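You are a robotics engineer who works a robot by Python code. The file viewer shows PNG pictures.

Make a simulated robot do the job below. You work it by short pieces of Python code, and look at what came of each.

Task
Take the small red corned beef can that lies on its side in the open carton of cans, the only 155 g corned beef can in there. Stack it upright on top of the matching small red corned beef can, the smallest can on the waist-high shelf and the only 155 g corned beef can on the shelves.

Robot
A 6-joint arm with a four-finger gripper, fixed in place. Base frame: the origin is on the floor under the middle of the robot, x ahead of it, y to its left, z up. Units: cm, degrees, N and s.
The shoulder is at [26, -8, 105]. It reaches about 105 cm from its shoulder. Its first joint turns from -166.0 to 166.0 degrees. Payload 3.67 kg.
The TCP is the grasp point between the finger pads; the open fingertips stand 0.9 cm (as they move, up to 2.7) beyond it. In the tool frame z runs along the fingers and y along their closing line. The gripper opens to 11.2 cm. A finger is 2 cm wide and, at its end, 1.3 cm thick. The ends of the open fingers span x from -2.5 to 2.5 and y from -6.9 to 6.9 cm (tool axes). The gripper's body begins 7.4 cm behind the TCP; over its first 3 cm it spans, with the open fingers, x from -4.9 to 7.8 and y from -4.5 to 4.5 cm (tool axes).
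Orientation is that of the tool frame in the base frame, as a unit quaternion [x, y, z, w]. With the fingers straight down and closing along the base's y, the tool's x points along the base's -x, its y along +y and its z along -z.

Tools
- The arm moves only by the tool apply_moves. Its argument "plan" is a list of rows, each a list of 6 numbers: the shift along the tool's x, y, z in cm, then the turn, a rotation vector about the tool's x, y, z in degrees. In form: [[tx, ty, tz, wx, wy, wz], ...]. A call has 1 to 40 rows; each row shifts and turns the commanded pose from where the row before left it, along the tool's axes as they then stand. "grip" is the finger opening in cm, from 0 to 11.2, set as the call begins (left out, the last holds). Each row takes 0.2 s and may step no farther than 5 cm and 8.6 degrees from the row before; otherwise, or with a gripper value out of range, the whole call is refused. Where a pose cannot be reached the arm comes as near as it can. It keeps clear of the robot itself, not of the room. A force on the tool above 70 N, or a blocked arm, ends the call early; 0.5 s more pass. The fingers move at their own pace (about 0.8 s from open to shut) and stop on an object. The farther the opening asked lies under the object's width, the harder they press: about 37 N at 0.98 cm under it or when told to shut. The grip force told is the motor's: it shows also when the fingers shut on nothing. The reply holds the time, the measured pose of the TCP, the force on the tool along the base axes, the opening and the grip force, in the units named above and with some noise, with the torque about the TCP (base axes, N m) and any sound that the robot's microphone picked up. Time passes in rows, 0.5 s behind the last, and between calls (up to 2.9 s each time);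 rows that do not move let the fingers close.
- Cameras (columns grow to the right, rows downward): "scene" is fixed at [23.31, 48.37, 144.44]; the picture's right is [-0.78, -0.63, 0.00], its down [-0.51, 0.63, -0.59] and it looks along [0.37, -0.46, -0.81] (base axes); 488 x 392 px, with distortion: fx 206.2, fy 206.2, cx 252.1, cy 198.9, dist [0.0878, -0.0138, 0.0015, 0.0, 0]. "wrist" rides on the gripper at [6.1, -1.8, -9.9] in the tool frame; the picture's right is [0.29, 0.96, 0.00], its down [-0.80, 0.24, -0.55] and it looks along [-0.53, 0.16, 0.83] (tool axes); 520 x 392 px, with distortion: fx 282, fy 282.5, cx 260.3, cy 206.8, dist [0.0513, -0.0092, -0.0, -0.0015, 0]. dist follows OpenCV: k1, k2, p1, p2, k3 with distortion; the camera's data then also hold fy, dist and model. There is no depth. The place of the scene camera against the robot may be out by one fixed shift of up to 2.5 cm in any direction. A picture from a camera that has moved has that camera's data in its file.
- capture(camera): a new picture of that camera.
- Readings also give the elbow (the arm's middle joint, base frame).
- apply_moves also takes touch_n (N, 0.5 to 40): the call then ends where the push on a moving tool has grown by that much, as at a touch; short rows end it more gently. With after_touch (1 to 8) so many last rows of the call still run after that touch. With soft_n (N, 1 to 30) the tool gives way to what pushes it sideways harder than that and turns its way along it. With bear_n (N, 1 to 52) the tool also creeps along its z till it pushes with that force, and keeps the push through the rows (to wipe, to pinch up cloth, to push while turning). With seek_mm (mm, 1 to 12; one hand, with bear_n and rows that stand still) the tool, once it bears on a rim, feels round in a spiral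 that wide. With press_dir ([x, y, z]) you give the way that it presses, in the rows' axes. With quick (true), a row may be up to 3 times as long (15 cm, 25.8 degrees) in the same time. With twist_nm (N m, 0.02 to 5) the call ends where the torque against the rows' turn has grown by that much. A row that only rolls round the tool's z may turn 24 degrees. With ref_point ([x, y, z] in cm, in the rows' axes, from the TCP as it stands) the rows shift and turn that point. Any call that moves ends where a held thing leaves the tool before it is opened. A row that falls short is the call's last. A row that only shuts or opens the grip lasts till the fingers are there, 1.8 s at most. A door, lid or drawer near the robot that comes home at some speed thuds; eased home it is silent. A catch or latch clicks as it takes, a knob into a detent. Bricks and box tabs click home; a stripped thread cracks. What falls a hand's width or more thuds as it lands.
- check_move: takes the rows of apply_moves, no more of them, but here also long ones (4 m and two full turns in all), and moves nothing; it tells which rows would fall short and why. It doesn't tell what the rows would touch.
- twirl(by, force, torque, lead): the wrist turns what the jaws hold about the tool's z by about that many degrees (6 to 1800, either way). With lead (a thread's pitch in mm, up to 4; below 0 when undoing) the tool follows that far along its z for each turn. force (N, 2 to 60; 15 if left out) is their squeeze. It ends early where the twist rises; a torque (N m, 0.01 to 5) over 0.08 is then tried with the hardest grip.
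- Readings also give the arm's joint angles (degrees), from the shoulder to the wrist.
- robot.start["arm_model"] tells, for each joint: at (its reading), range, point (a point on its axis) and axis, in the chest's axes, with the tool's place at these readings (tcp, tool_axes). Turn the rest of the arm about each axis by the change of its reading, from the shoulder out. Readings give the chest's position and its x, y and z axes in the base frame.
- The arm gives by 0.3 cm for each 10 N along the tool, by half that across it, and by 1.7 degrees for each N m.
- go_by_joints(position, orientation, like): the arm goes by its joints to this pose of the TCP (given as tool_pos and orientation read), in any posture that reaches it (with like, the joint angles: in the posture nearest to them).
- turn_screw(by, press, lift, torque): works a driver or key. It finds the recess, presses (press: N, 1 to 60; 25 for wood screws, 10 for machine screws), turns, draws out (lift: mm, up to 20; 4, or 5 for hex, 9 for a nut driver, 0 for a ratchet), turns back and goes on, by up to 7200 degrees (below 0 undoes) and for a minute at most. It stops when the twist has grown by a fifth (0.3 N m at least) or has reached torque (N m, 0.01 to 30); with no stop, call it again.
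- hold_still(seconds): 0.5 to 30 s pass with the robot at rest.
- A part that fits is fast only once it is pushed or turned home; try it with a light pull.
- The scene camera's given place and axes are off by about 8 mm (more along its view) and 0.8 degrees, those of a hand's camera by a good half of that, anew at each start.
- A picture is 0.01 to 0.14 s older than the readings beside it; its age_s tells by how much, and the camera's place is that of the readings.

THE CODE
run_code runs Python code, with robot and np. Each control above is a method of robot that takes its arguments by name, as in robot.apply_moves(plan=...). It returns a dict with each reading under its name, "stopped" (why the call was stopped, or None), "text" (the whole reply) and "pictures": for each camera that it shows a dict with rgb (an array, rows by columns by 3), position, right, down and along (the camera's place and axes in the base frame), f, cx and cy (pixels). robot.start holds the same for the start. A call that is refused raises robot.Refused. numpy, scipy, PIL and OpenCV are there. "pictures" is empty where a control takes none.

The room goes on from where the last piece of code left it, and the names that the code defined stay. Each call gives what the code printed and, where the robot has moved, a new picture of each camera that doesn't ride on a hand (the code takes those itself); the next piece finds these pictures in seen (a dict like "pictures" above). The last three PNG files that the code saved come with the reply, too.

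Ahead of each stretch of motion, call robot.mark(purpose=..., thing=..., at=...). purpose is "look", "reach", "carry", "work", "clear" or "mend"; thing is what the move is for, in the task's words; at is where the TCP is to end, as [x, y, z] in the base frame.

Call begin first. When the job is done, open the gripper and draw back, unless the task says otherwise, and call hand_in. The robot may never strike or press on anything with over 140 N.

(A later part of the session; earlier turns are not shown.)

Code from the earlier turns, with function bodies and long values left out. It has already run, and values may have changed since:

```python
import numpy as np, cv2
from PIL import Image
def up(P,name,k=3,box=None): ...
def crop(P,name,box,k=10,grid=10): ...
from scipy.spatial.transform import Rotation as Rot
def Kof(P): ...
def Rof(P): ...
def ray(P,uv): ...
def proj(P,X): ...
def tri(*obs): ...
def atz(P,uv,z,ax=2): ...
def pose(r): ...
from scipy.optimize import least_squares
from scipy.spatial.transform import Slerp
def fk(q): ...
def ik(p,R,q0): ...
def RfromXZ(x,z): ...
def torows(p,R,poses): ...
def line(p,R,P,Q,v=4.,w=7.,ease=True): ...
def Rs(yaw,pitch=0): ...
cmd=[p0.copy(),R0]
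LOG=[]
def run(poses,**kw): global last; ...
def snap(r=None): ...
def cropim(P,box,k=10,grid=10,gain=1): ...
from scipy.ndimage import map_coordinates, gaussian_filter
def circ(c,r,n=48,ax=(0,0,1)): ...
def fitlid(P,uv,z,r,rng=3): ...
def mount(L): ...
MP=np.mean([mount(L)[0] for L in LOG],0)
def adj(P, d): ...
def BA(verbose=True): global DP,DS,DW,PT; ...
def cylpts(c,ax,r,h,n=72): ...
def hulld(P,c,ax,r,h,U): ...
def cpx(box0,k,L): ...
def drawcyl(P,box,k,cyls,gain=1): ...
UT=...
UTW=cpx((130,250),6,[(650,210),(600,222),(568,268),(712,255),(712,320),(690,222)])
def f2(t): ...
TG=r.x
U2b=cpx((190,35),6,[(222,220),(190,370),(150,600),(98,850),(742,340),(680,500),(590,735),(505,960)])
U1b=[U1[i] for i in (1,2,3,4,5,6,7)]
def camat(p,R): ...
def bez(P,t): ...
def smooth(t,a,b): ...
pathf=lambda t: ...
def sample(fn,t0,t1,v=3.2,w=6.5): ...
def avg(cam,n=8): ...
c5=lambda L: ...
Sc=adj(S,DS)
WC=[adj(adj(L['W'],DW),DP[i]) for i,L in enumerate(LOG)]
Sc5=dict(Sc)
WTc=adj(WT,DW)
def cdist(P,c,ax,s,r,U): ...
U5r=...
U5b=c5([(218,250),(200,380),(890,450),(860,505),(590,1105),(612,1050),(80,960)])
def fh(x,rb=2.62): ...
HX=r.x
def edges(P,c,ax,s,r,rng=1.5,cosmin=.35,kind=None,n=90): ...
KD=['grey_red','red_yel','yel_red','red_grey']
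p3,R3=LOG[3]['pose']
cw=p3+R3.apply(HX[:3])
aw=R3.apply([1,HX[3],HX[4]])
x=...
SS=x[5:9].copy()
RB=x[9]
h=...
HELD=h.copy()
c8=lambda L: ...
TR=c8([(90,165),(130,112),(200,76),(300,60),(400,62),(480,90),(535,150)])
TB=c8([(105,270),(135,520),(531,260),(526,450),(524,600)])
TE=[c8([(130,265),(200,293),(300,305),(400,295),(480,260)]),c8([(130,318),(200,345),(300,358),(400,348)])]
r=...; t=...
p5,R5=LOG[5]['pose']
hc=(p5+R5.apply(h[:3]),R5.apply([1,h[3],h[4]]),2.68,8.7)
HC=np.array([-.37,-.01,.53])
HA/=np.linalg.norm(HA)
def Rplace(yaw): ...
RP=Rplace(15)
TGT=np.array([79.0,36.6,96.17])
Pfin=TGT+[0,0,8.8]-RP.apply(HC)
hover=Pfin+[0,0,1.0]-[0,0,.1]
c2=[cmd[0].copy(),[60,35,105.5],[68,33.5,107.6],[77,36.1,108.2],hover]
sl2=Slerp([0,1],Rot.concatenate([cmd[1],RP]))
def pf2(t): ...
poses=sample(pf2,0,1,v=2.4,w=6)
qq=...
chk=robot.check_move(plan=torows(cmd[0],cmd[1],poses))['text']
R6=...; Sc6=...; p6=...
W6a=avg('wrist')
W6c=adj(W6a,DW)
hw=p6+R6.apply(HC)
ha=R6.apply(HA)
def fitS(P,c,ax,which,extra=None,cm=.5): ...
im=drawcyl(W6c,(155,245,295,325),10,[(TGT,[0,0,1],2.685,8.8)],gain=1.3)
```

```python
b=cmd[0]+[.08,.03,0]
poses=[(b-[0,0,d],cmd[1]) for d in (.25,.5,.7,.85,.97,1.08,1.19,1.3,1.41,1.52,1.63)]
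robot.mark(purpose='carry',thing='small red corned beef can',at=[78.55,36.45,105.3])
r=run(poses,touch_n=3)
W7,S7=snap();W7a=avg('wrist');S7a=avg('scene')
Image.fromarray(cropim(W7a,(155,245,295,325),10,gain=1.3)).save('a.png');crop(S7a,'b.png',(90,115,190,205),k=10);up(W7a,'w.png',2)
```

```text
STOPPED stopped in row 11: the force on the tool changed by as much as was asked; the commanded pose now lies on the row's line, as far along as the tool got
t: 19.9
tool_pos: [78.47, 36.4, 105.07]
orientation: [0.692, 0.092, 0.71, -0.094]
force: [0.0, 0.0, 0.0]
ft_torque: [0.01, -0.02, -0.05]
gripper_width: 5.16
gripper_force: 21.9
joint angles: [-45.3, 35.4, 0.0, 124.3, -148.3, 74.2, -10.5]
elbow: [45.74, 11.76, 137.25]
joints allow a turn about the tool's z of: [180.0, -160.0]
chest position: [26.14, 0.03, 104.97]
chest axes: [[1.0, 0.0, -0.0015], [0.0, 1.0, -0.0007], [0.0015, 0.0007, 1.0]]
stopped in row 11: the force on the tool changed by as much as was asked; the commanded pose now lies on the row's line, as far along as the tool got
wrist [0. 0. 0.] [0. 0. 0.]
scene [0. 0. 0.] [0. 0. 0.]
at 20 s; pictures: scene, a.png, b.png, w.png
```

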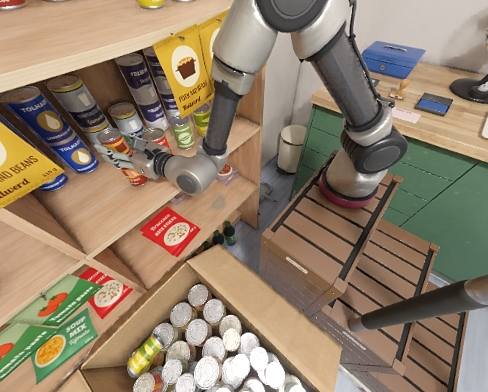

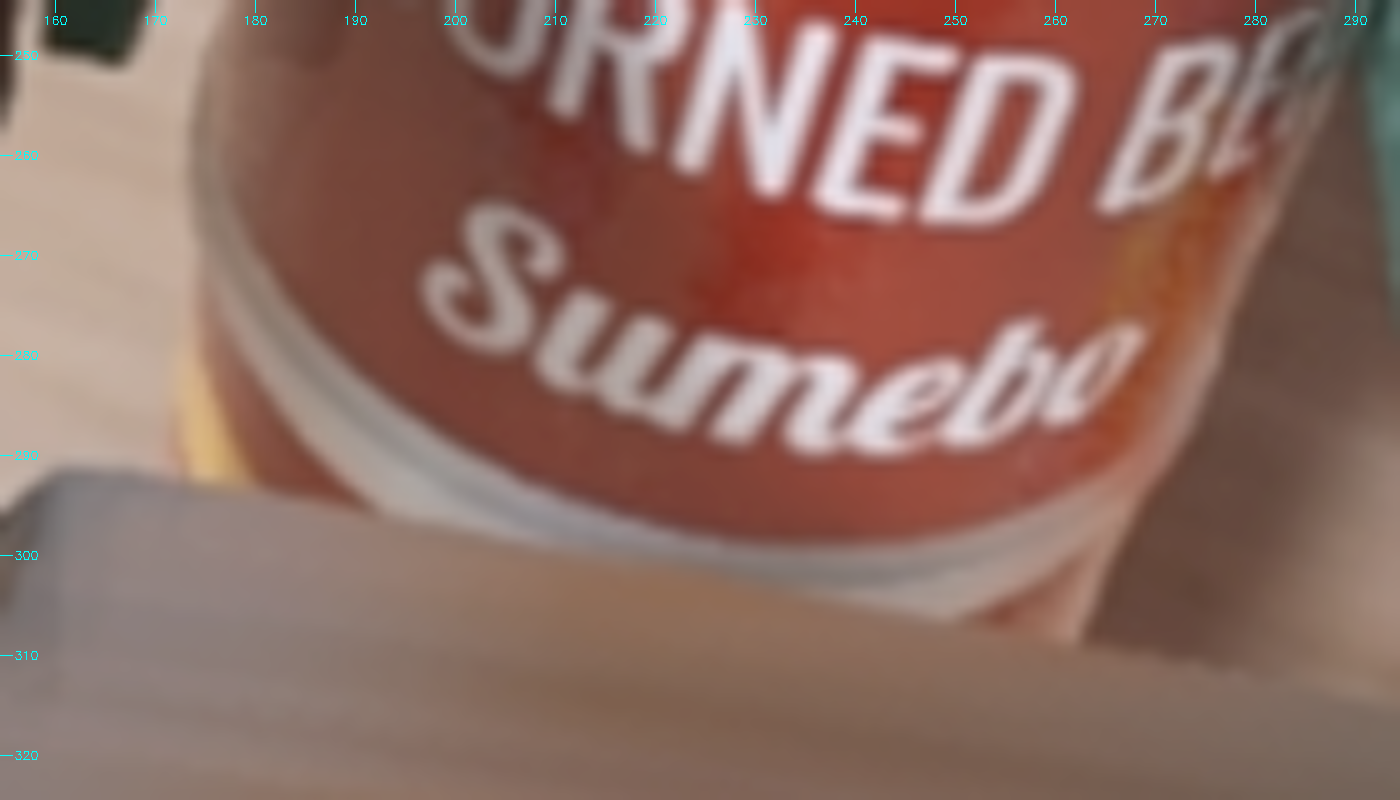

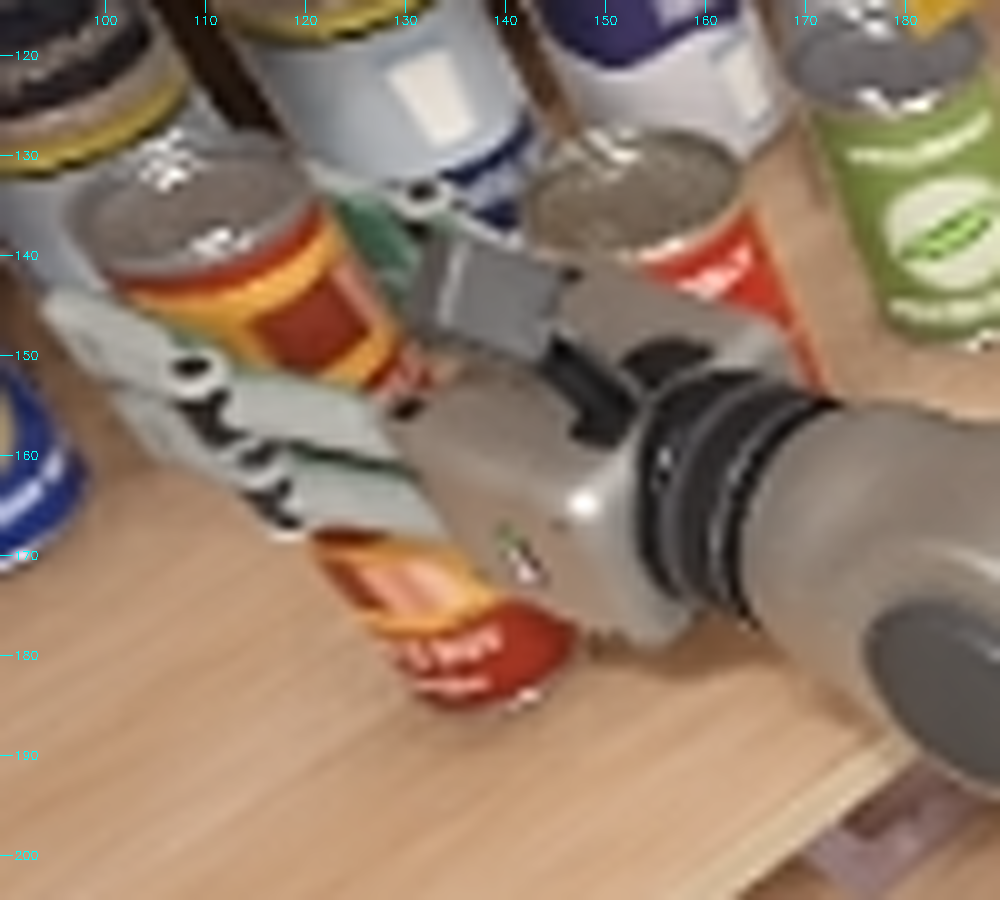

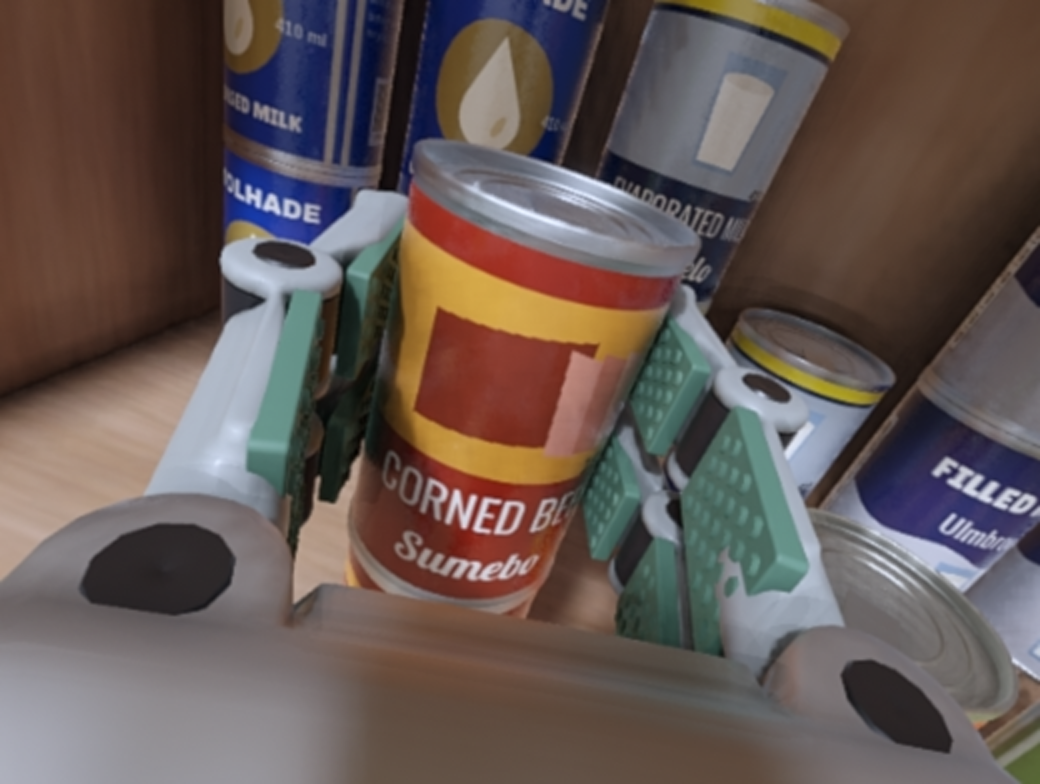

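```python
p7,R7=pose(last);WT7=dict(WTc);WT7['rgb']=W7a['rgb']
h=HELD.copy()
for it in range(3):
    EE=[edges(WT7,h[:3],[1,h[3],h[4]],SS[i],RB,rng=2,kind=KD[i]) for i in range(4)]
    r=least_squares(lambda h:np.concatenate([cdist(WT7,h[:3],[1,h[3],h[4]],SS[i],RB,EE[i]) for i in range(4)]+[hulld(WT7,h[:3],[1,h[3],h[4]],RB,8.7,U5b)]),h,loss='soft_l1',f_scale=.3);h=r.x
print('held',h.round(3))
up_t=R7.inv().apply([0,0,1]);print(up_t)
c10=lambda L:cpx((155,245),10,L)
Ey=c10([(199,345),(222,420),(252,478)]);El=c10([(215,310),(290,430),(365,495),(975,612),(1050,565)]);Es=c10([(200,290),(172,420),(1120,530),(1080,630)])
def lowc(v): return HC-8.8*HA+[0,v[0],v[1]]
f=lambda v:np.r_[cdist(WT7,lowc(v),up_t,SS[1],RB,Ey),hulld(WT7,lowc(v),up_t,RB,9.6,Es)]
r=least_squares(f,[0,0]);print('offset tool y,z',r.x.round(2),r.fun.round(1),cdist(WT7,lowc(r.x),up_t,SS[0],RB,El).round(1));v=r.x
Sc7=adj(S7a,DS);hw=p7+R7.apply(HC);ha=R7.apply(HA);print(hw,ha)
a=fitS(Sc7,hw+[-.2,0,0],ha,[0,1],cm=.3);b=fitS(Sc5,[79.2,36.5,hw[2]-8.8],[0,0,1],[0,1],cm=.3);print(a,b,b[0]-a[0])
def drawc(P,box,k,cs):
    im=cropim(P,box,k,gain=1.3)
    for X,col in cs: cv2.polylines(im,[((proj(P,X)-box[:2]+.5)*k).astype(np.int32)],True,col,1)
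    return im
cs=lambda v:[(circ(lowc(v)+SS[i]*up_t,RB,90,up_t),(0,255,0)) for i in (0,1)]+[(circ(HC-4.4*HA,2.685,90,HA),(0,0,255))]
Image.fromarray(np.vstack([drawc(WT7,(155,255,295,325),10,cs([0,0])),drawc(WT7,(155,255,295,325),10,cs(v))])).save('a.png')
```

```text
held [-0.368 -0.012  0.533  0.002  0.027]
[0.99967209 0.00054386 0.02560124]
offset tool y,z [0.08 0.22] [ 0.3  0.1 -0.  -0.4 -0.2 -0.3  0.1] [ 1.4  0.4 -0.6 -0.4 -1. ]
[ 78.98808714  36.55008334 104.71368455] [ 0.00172082 -0.0010428   0.99999798]
(array([78.86, 36.5 ]), np.float64(0.27), [33, 31]) (array([79.16, 36.55]), np.float64(0.39), [32, 34]) [0.3  0.05]
at 20 s; pictures: a.png
```

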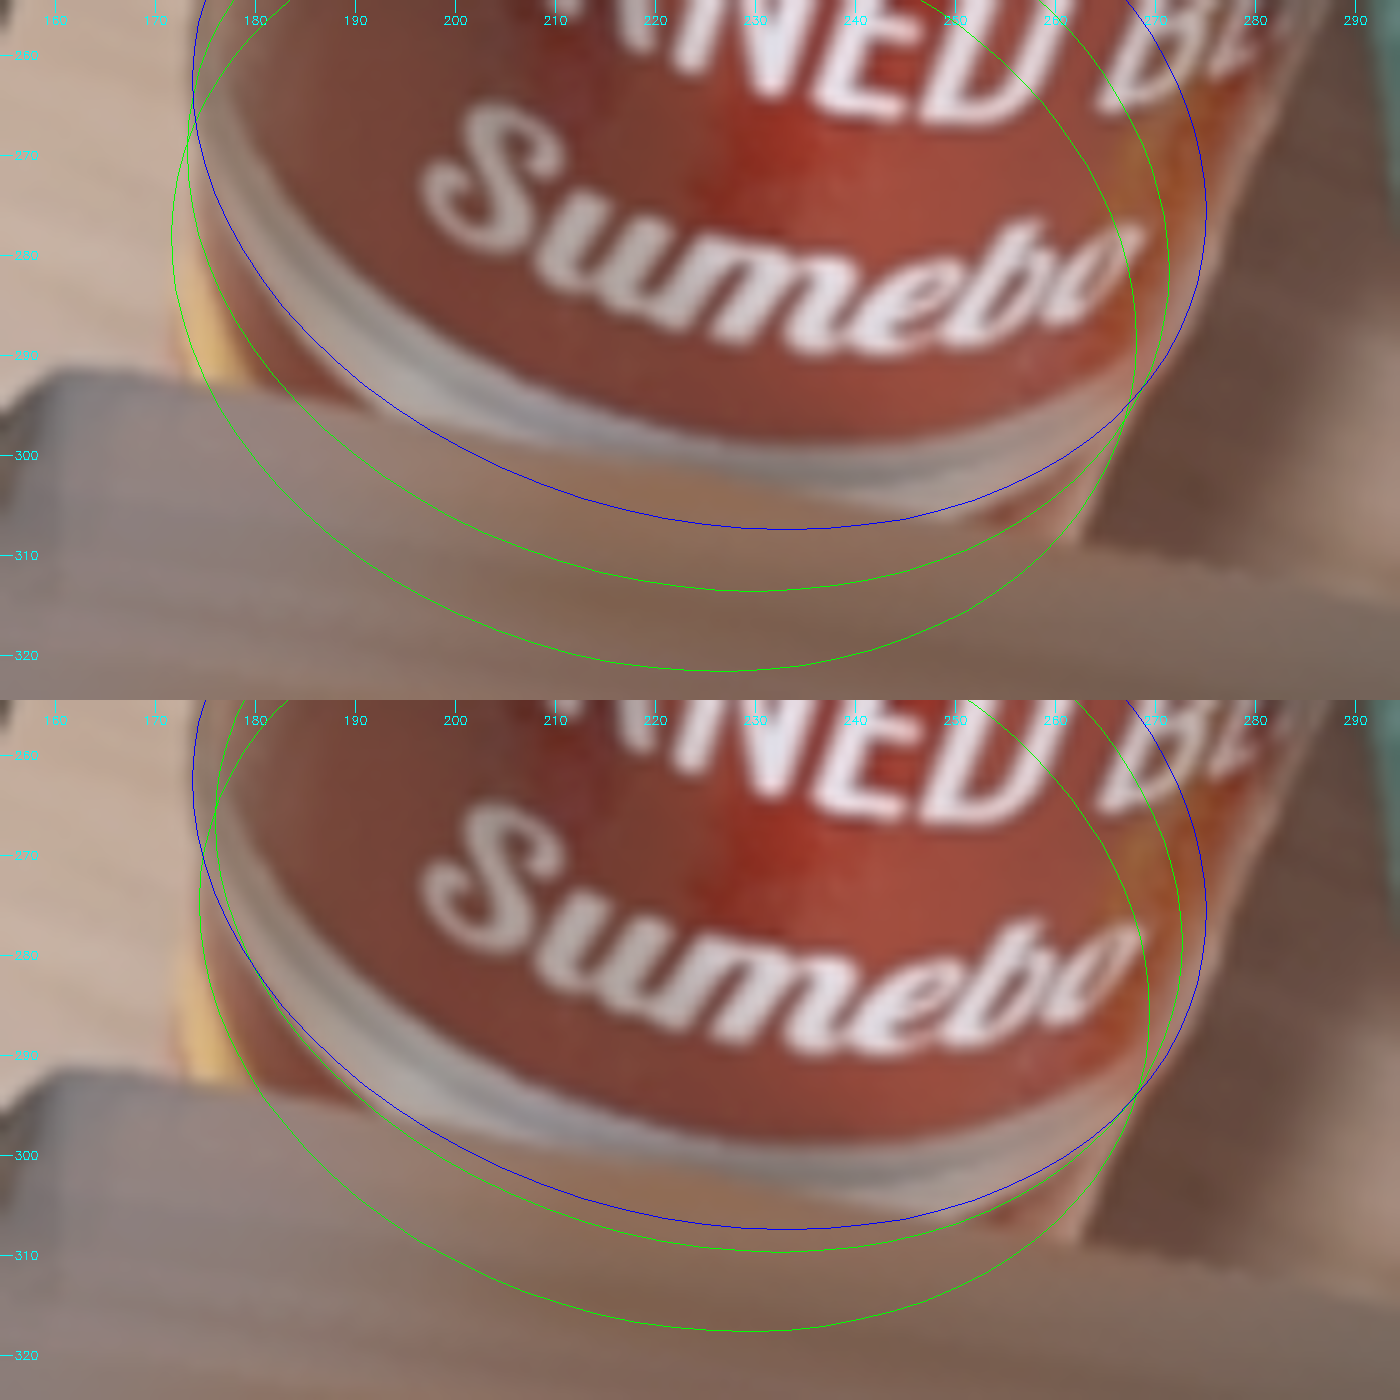

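```python
robot.mark(purpose='clear',thing='small red corned beef can',at=[float(a) for a in cmd[0].round(1)])
run([(cmd[0],cmd[1])]*3,grip=7.5)
W8,S8=snap();up(W8,'w.png',2);crop(S8,'b.png',(80,110,190,205),k=9)
```

```text
t: 21.0
tool_pos: [78.42, 36.35, 105.09]
orientation: [0.692, 0.092, 0.71, -0.094]
force: [0.3, 0.4, -0.1]
mean force: [-0.05, -0.2, -0.04]
ft_torque: [0.02, 0.0, 0.01]
gripper_width: 7.53
gripper_force: 0.0
joint angles: [-45.3, 35.3, 0.0, 124.5, -148.3, 74.2, -10.5]
elbow: [45.55, 11.75, 137.45]
joints allow a turn about the tool's z of: [180.0, -160.0]
chest position: [26.15, 0.03, 104.97]
chest axes: [[1.0, 0.0, -0.0015], [0.0, 1.0, -0.0007], [0.0015, 0.0007, 1.0]]
at 21 s; pictures: scene, w.png, b.png
```

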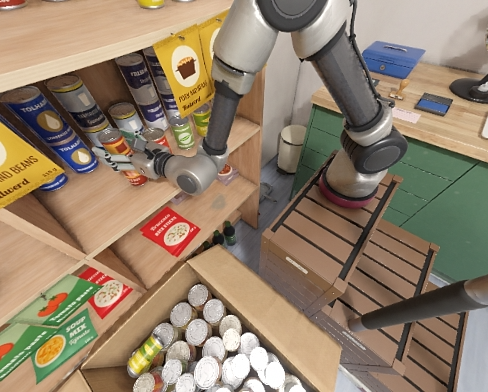

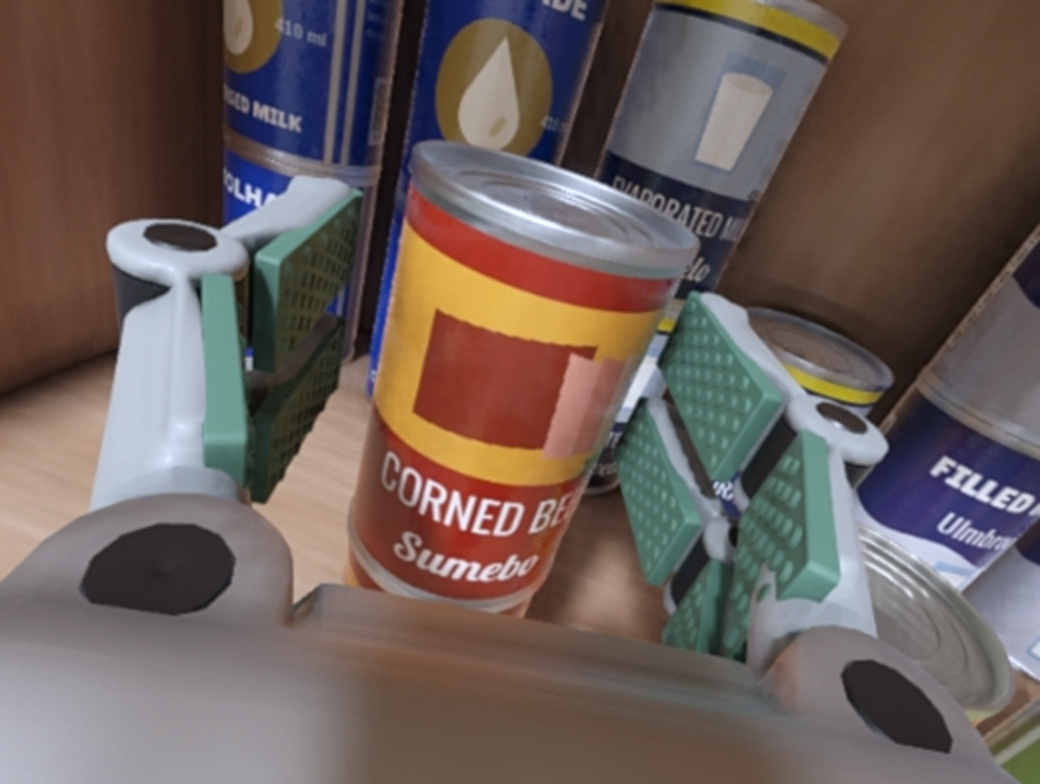

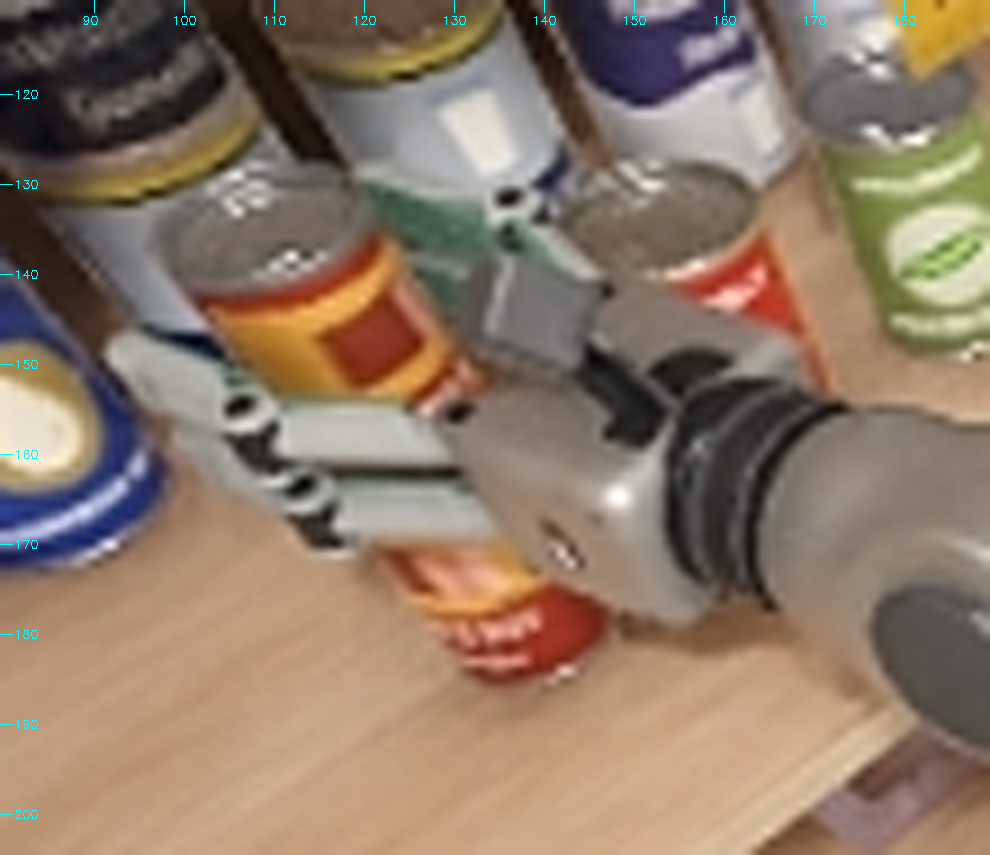

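```python
a=cmd[0].copy();zt=cmd[1].apply([0,0,1]);zt[2]=0
c3=[a,a-10*zt,a-13*zt,[61,34,106]]
sl3=Slerp([0,1],Rot.concatenate([cmd[1],Rs(6)]))
poses=sample(lambda t:(bez(c3,t),sl3(smooth(t,.35,1))),0,1,v=2.4)
qq=np.array(last['joint angles'])
for P,Q in poses:
    qq,e=ik(P,Q,qq);print(P.round(1),qq.round(0),Q.inv().apply(np.array([79,36.55,104.7])-P).round(2))
chk=robot.check_move(plan=torows(cmd[0],cmd[1],poses))['text'];print(chk)
if 'every row' in chk:
    robot.mark(purpose='clear',thing='small red corned beef can',at=[61,34,106])
    run(poses)
    W9,S9=snap();up(W9,'w.png');up(S9,'s.png');crop(S9,'b.png',(80,110,190,205),k=9)
```

```text
[ 77.7  36.2 105.1] [ -46.   35.    0.  125. -148.   75.  -10.] [-0.4  -0.01  1.31]
[ 76.2  35.8 105.1] [ -47.   34.    0.  128. -147.   76.  -10.] [-0.44 -0.01  2.86]
[ 74.1  35.2 105.1] [ -48.   33.    0.  131. -146.   78.   -9.] [-0.5   0.    5.06]
[ 72.   34.7 105.1] [ -50.   32.    0.  134. -144.   80.   -8.] [-0.57  0.04  7.27]
[ 69.8  34.2 105.1] [ -52.   31.    0.  137. -142.   81.   -8.] [-0.66  0.11  9.47]
[ 67.6  33.8 105.2] [ -56.   30.    0.  139. -138.   83.   -8.] [-0.75 -0.01 11.68]
[ 65.4  33.6 105.4] [ -60.   29.    0.  140. -130.   84.   -9.] [-0.83 -0.42 13.85]
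[ 63.3  33.7 105.6] [ -65.   28.    0.  140. -122.   84.  -10.] [-0.98 -0.84 15.98]
[ 61.7  33.9 105.9] [ -68.   28.    0.  140. -117.   84.  -11.] [-1.17 -0.82 17.44]
[ 61.  34. 106.] [ -70.   28.    0.  140. -116.   85.  -11.] [-1.3  -0.65 18.17]
every row is in reach
t: 23.4
tool_pos: [61.06, 34.11, 105.93]
orientation: [0.705, 0.036, 0.707, -0.035]
force: [0.1, 0.8, 0.4]
ft_torque: [0.01, 0.01, 0.0]
gripper_width: 7.53
gripper_force: 0.1
joint angles: [-69.8, 27.8, 0.0, 140.1, -115.4, 85.0, -10.9]
elbow: [34.04, 13.86, 140.89]
joints allow a turn about the tool's z of: [180.0, -160.0]
chest position: [26.12, 0.03, 104.98]
chest axes: [[1.0, -0.0001, -0.0012], [0.0, 1.0, -0.0008], [0.0012, 0.0008, 1.0]]
at 23 s; pictures: scene, w.png, s.png, b.png
```

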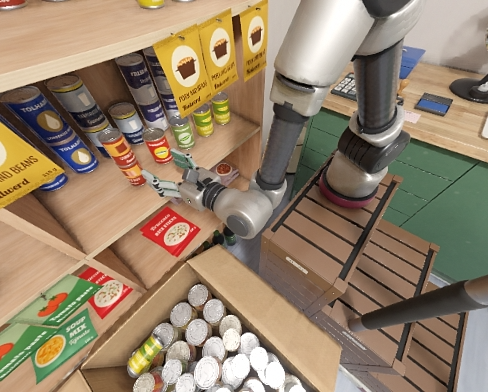

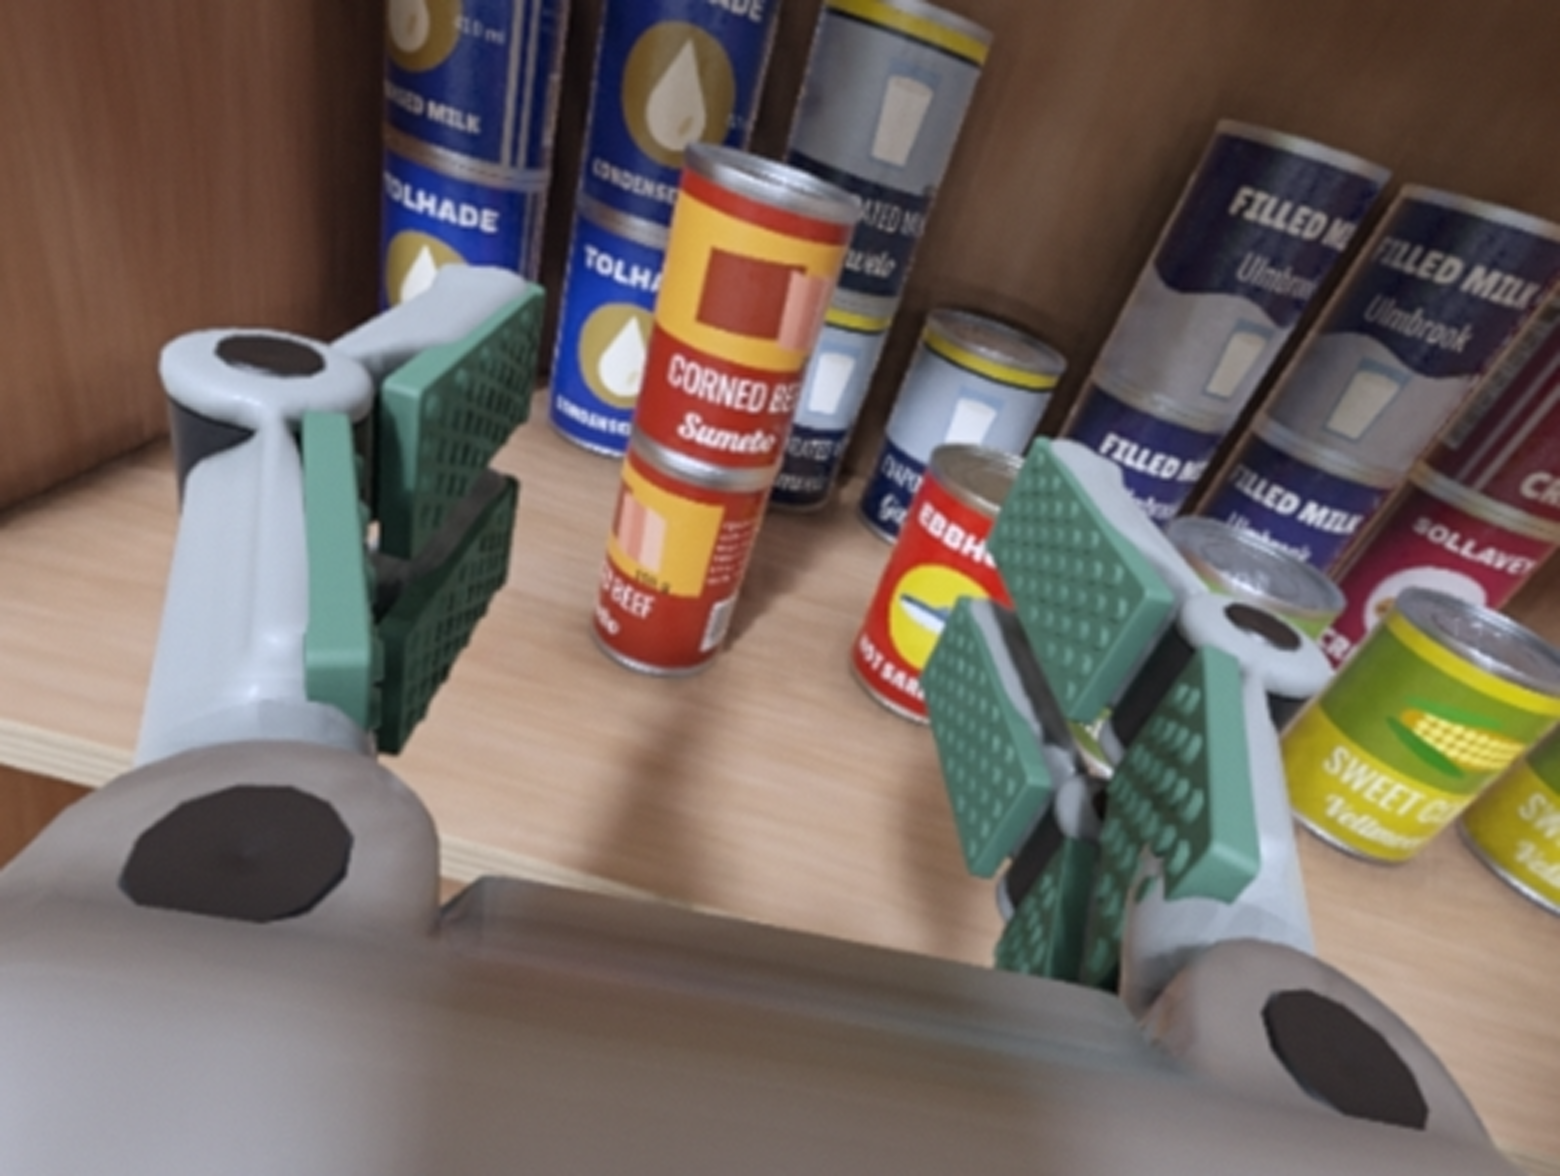

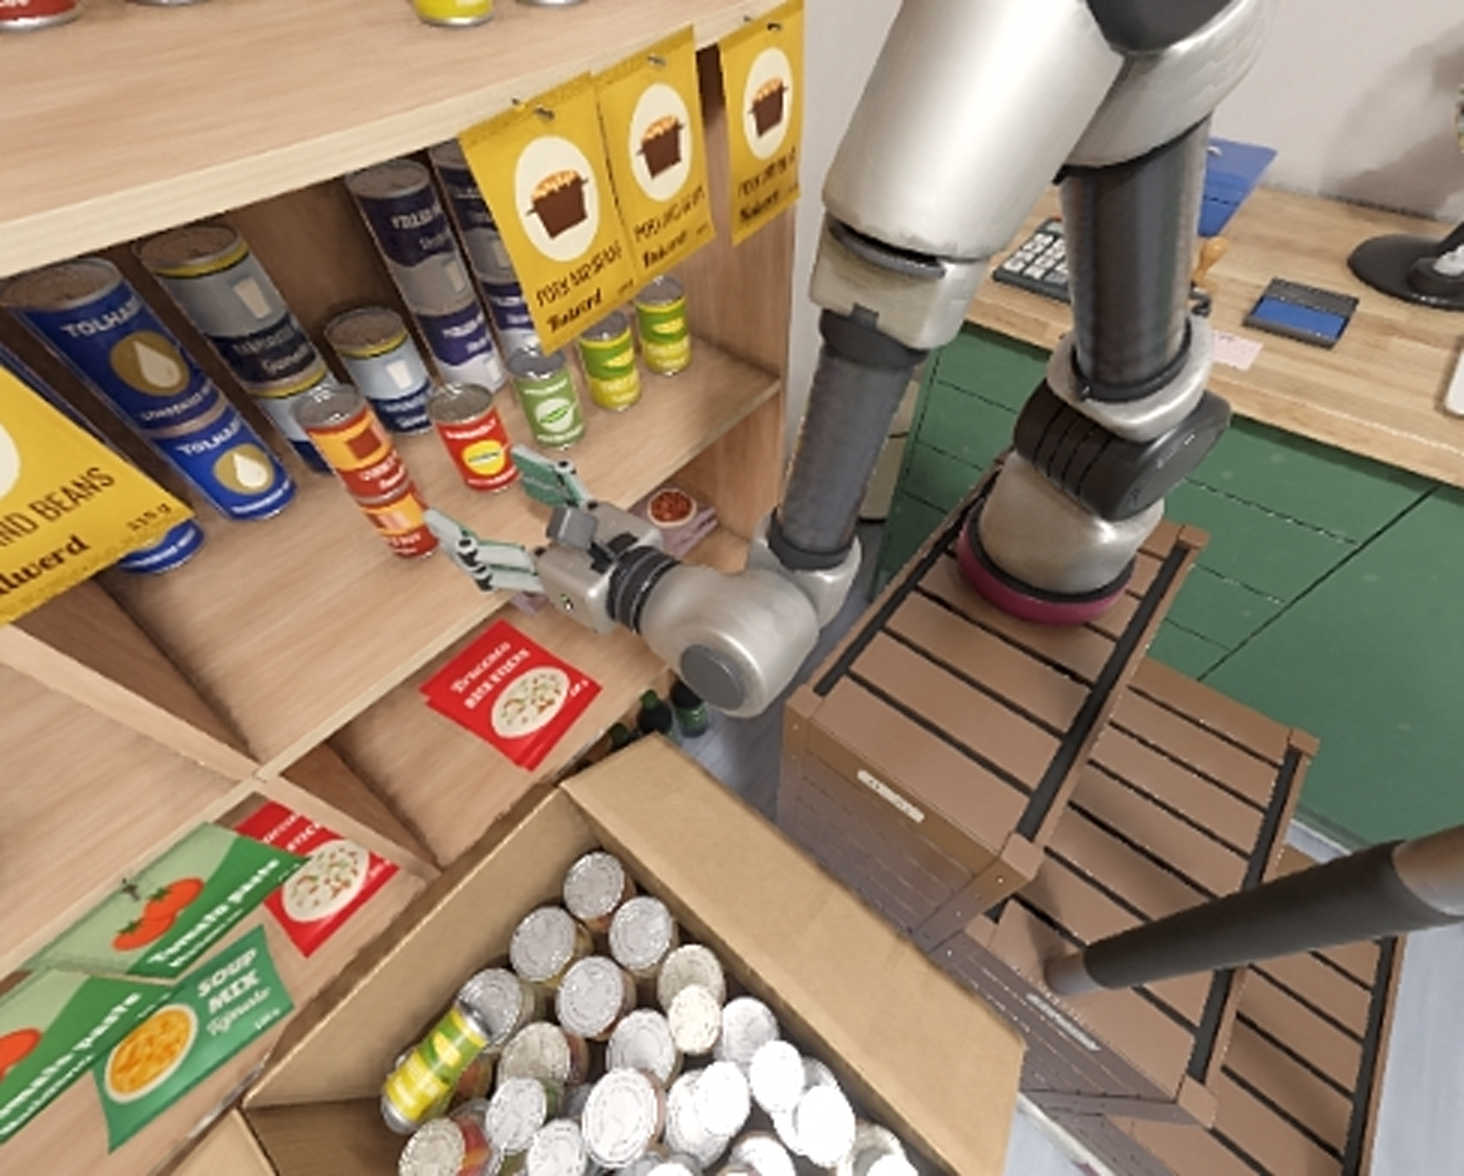

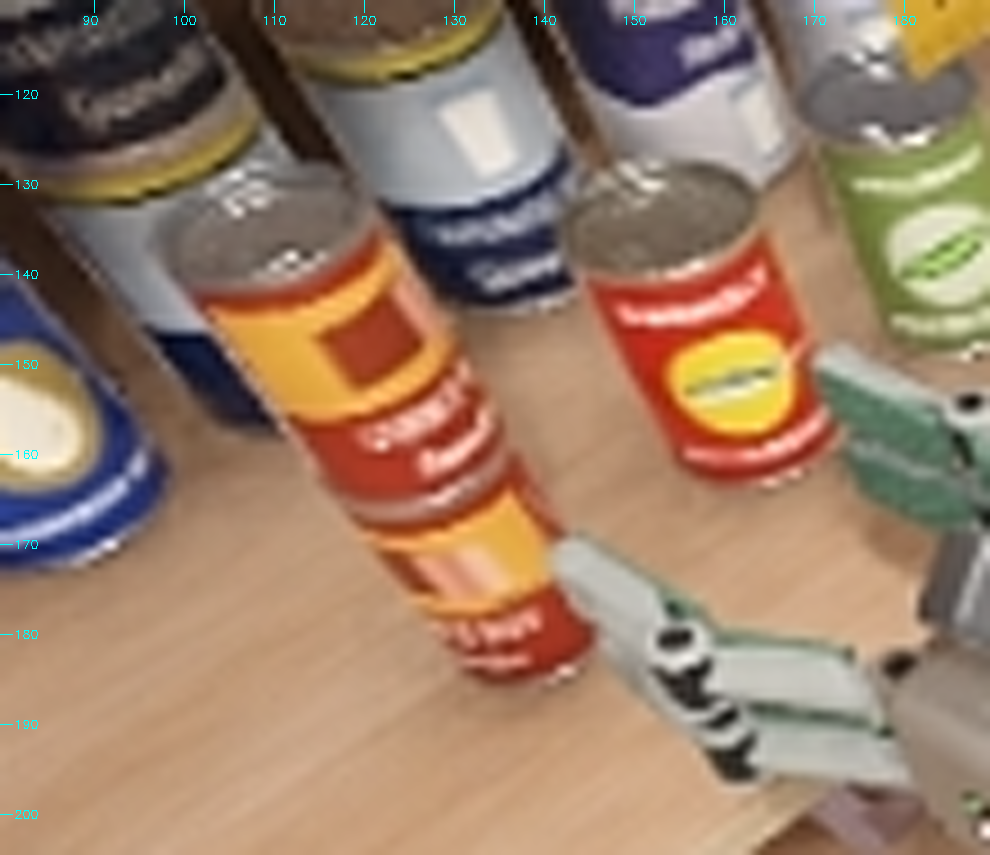

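Request:
hand_in()

```text
Handed in.
```

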